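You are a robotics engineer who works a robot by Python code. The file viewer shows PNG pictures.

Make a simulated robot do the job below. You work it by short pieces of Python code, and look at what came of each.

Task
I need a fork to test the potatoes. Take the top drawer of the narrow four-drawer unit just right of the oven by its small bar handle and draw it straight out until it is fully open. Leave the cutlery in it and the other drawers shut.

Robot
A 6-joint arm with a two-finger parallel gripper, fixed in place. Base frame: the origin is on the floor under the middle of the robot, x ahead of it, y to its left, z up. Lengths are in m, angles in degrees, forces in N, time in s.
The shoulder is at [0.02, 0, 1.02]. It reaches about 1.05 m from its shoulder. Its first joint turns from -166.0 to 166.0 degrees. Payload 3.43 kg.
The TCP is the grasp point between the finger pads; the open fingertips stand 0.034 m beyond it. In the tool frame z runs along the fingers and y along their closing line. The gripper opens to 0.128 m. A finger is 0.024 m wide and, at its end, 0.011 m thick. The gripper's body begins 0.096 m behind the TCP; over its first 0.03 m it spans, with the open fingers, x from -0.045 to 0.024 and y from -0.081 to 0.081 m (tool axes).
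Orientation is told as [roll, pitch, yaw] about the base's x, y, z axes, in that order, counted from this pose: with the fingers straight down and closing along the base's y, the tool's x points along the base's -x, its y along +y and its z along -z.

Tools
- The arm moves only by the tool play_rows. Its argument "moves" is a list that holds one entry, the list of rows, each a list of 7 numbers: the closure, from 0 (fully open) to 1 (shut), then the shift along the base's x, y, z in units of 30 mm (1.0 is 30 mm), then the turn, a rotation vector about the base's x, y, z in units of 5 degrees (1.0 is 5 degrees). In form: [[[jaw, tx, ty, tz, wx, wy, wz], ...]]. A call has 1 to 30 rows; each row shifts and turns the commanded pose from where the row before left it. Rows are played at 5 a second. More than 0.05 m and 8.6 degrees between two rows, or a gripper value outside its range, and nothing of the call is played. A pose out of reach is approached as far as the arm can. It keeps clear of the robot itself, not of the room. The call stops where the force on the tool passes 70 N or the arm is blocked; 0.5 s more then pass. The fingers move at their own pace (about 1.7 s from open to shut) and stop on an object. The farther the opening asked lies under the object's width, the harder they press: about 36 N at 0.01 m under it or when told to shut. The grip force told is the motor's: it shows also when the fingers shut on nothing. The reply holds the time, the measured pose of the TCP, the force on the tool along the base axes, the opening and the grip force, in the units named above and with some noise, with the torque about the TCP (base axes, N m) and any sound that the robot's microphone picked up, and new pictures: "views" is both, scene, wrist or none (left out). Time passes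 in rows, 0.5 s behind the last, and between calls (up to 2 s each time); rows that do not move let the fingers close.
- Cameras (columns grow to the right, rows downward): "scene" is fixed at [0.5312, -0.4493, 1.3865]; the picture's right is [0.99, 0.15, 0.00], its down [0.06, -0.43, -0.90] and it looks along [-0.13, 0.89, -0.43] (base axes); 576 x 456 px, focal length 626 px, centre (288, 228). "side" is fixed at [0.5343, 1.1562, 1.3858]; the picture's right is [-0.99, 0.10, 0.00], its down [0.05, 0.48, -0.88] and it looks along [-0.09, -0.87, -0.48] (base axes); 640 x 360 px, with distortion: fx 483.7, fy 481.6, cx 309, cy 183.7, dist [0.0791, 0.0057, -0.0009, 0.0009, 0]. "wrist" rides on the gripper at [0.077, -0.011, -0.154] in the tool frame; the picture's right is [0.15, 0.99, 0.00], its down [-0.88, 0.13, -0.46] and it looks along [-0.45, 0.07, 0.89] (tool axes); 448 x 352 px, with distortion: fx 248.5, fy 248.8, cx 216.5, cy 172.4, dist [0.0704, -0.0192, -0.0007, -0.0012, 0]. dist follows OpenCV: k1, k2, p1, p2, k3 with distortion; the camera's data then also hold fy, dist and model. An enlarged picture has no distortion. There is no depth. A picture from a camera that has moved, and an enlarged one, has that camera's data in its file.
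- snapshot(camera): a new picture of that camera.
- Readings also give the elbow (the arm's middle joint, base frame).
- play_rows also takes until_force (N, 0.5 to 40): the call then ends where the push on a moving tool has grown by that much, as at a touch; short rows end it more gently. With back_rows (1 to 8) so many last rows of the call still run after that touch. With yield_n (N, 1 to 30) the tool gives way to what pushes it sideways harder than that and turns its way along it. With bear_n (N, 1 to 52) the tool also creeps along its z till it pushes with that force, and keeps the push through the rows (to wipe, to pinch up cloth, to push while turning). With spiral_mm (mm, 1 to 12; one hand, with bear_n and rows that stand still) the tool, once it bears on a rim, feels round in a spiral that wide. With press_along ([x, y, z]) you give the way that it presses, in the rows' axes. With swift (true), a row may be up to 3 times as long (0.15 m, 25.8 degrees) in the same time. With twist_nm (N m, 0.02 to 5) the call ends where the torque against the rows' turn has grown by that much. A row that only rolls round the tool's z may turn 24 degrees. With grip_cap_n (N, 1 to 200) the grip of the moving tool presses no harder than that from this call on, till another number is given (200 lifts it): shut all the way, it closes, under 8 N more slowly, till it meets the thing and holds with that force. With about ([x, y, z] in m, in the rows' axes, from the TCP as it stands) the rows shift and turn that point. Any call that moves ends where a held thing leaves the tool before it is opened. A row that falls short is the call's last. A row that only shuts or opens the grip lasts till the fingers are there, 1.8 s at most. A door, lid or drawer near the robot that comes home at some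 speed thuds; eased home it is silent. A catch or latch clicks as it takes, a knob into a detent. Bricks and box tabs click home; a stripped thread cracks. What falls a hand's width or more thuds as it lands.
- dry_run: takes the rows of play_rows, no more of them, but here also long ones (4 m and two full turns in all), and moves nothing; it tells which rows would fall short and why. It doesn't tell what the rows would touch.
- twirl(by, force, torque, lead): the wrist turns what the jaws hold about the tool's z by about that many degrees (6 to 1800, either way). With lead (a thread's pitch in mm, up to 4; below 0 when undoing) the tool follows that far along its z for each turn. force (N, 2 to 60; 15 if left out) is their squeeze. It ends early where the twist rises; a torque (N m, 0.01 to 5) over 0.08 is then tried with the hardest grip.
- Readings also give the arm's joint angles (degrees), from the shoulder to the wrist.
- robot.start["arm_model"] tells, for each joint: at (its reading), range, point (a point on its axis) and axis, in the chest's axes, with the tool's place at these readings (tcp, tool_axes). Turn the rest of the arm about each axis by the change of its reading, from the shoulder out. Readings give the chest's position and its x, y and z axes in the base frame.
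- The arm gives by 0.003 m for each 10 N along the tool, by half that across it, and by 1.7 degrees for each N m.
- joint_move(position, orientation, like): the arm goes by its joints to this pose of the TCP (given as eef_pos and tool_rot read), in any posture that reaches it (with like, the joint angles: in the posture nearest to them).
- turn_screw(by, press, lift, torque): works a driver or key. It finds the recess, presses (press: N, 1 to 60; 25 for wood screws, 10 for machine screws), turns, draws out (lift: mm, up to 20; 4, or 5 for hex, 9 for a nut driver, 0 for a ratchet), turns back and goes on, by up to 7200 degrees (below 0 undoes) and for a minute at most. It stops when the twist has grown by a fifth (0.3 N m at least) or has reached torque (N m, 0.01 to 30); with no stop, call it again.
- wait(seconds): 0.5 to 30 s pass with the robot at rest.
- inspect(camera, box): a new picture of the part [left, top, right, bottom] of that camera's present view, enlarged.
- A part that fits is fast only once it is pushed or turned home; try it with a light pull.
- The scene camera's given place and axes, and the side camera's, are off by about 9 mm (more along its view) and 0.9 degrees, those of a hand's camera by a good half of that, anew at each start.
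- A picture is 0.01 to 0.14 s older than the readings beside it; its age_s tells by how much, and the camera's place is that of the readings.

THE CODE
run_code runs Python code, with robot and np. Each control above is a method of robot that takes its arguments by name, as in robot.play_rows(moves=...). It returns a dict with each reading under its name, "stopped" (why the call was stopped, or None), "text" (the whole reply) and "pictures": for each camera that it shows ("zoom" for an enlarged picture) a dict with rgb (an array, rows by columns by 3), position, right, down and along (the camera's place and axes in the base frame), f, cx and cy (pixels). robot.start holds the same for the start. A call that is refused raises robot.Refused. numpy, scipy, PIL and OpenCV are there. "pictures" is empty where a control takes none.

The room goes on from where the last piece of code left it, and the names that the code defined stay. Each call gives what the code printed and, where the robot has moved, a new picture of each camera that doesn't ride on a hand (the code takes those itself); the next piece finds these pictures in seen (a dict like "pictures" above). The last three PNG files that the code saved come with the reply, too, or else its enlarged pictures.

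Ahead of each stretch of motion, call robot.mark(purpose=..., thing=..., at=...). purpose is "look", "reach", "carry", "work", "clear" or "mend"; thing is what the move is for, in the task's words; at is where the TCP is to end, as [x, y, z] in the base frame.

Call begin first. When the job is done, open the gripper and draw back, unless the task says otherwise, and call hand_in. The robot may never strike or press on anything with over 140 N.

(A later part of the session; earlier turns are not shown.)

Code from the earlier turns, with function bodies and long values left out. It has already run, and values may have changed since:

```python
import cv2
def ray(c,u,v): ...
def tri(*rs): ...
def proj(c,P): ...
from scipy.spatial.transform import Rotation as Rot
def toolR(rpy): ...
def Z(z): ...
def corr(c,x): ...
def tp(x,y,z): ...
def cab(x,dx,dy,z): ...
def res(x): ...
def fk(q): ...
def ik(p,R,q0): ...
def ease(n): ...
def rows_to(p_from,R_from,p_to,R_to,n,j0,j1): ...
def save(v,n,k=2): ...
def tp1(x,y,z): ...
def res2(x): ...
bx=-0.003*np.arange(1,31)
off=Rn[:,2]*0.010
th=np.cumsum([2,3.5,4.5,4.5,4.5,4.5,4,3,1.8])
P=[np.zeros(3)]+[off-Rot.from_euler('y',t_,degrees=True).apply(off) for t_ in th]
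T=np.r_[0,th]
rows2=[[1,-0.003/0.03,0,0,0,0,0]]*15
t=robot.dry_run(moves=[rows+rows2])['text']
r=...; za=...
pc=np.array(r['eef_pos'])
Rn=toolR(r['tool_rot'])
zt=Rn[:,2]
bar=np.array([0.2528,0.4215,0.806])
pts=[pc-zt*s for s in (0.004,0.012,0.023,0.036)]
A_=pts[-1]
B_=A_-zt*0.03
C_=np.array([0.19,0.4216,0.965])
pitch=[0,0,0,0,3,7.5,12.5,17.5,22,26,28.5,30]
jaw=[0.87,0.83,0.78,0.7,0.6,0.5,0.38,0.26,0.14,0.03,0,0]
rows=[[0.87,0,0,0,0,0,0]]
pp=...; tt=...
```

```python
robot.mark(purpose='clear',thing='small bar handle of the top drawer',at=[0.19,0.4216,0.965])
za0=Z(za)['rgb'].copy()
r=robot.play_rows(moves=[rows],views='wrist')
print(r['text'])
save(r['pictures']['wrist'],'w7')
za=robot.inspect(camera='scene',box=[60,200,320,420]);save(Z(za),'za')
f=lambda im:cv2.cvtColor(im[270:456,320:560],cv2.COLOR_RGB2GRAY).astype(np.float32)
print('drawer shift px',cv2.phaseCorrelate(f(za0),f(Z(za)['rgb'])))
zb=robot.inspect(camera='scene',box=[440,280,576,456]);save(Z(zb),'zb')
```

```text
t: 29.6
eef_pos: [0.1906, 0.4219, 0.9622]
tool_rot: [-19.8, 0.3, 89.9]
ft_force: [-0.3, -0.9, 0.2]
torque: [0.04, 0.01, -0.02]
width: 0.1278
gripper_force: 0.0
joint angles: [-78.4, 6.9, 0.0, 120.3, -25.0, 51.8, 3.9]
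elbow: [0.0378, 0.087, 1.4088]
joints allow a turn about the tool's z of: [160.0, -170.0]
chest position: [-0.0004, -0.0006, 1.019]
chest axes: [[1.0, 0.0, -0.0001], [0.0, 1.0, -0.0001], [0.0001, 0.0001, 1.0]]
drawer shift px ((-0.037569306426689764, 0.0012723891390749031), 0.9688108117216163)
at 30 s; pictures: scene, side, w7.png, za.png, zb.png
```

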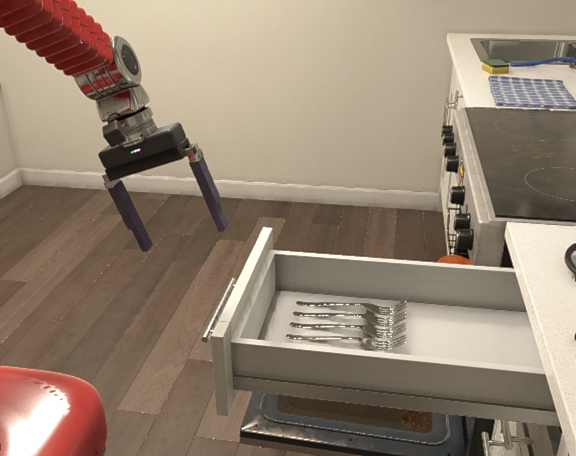

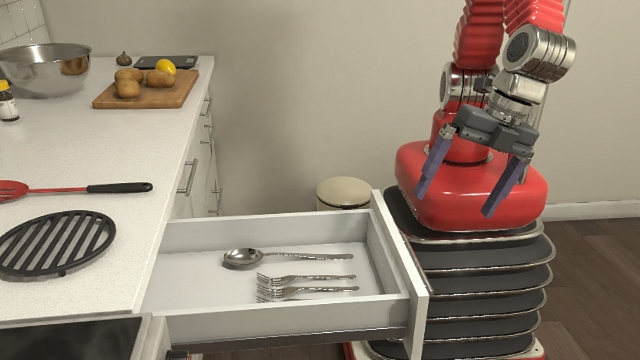

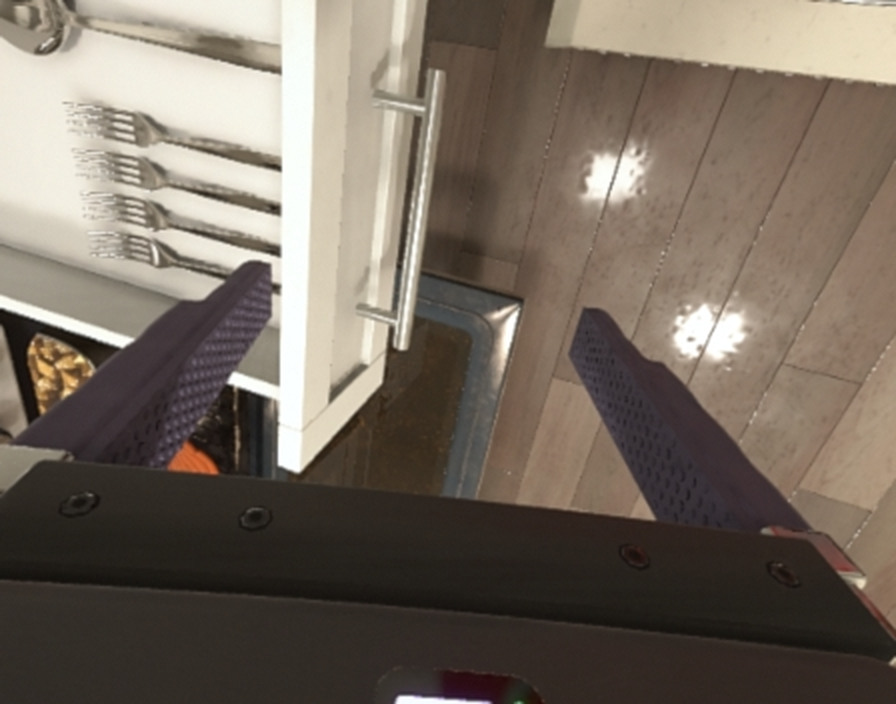

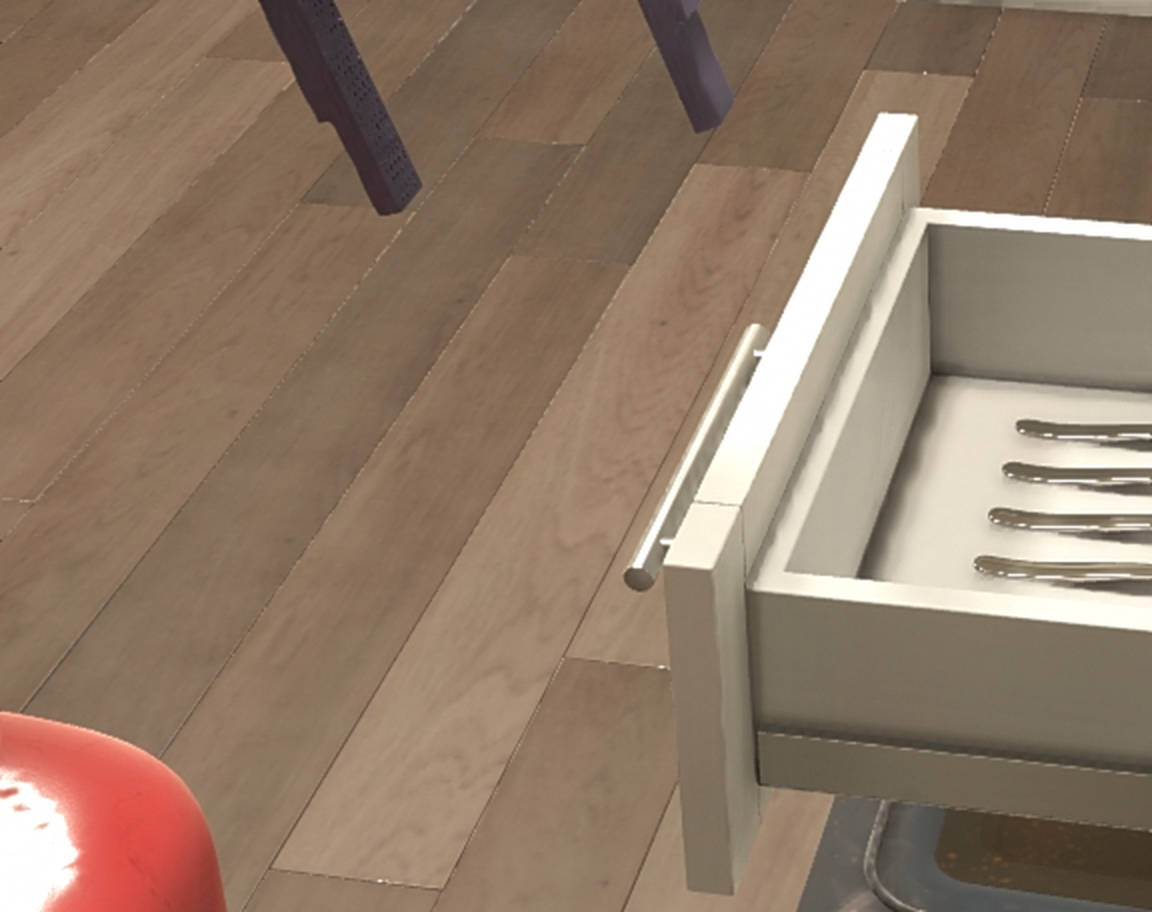

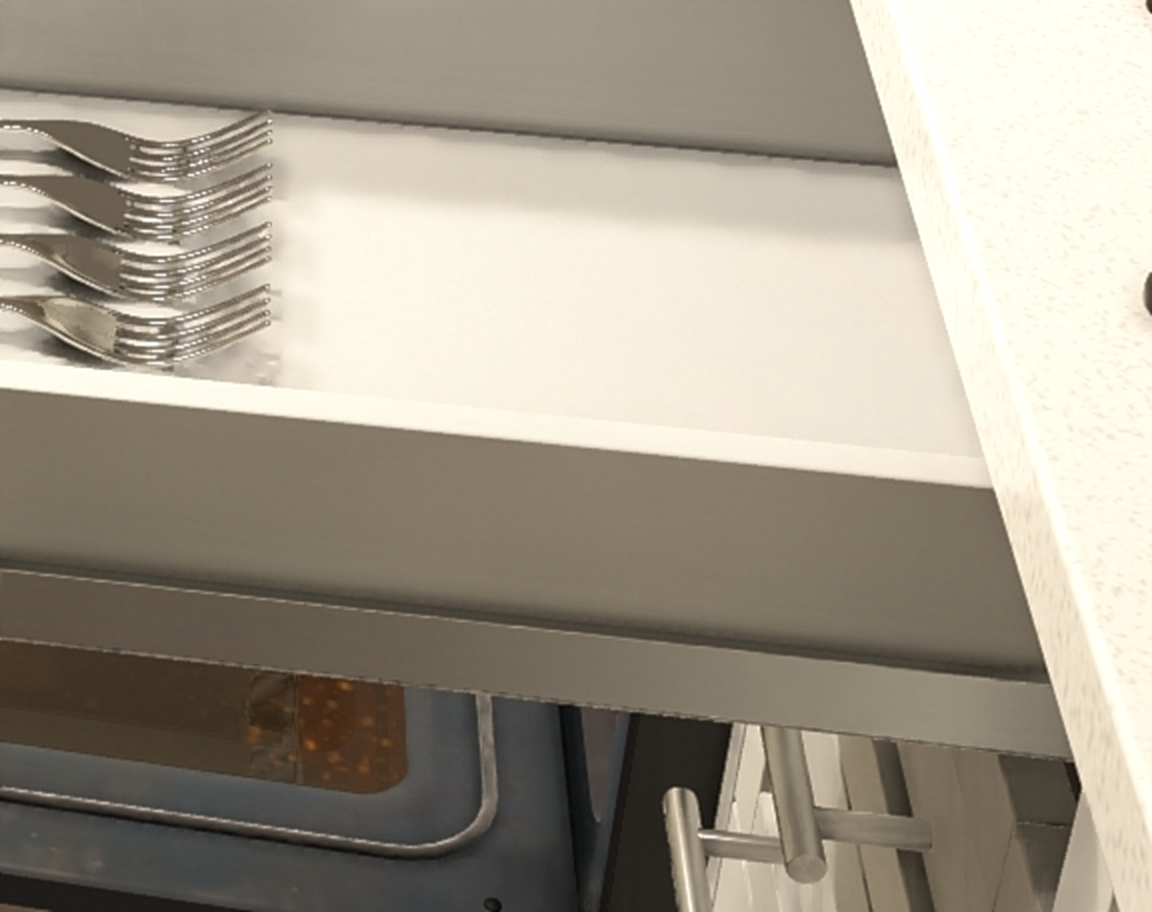

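Request:
hand_in()

```text
Handed in.
```

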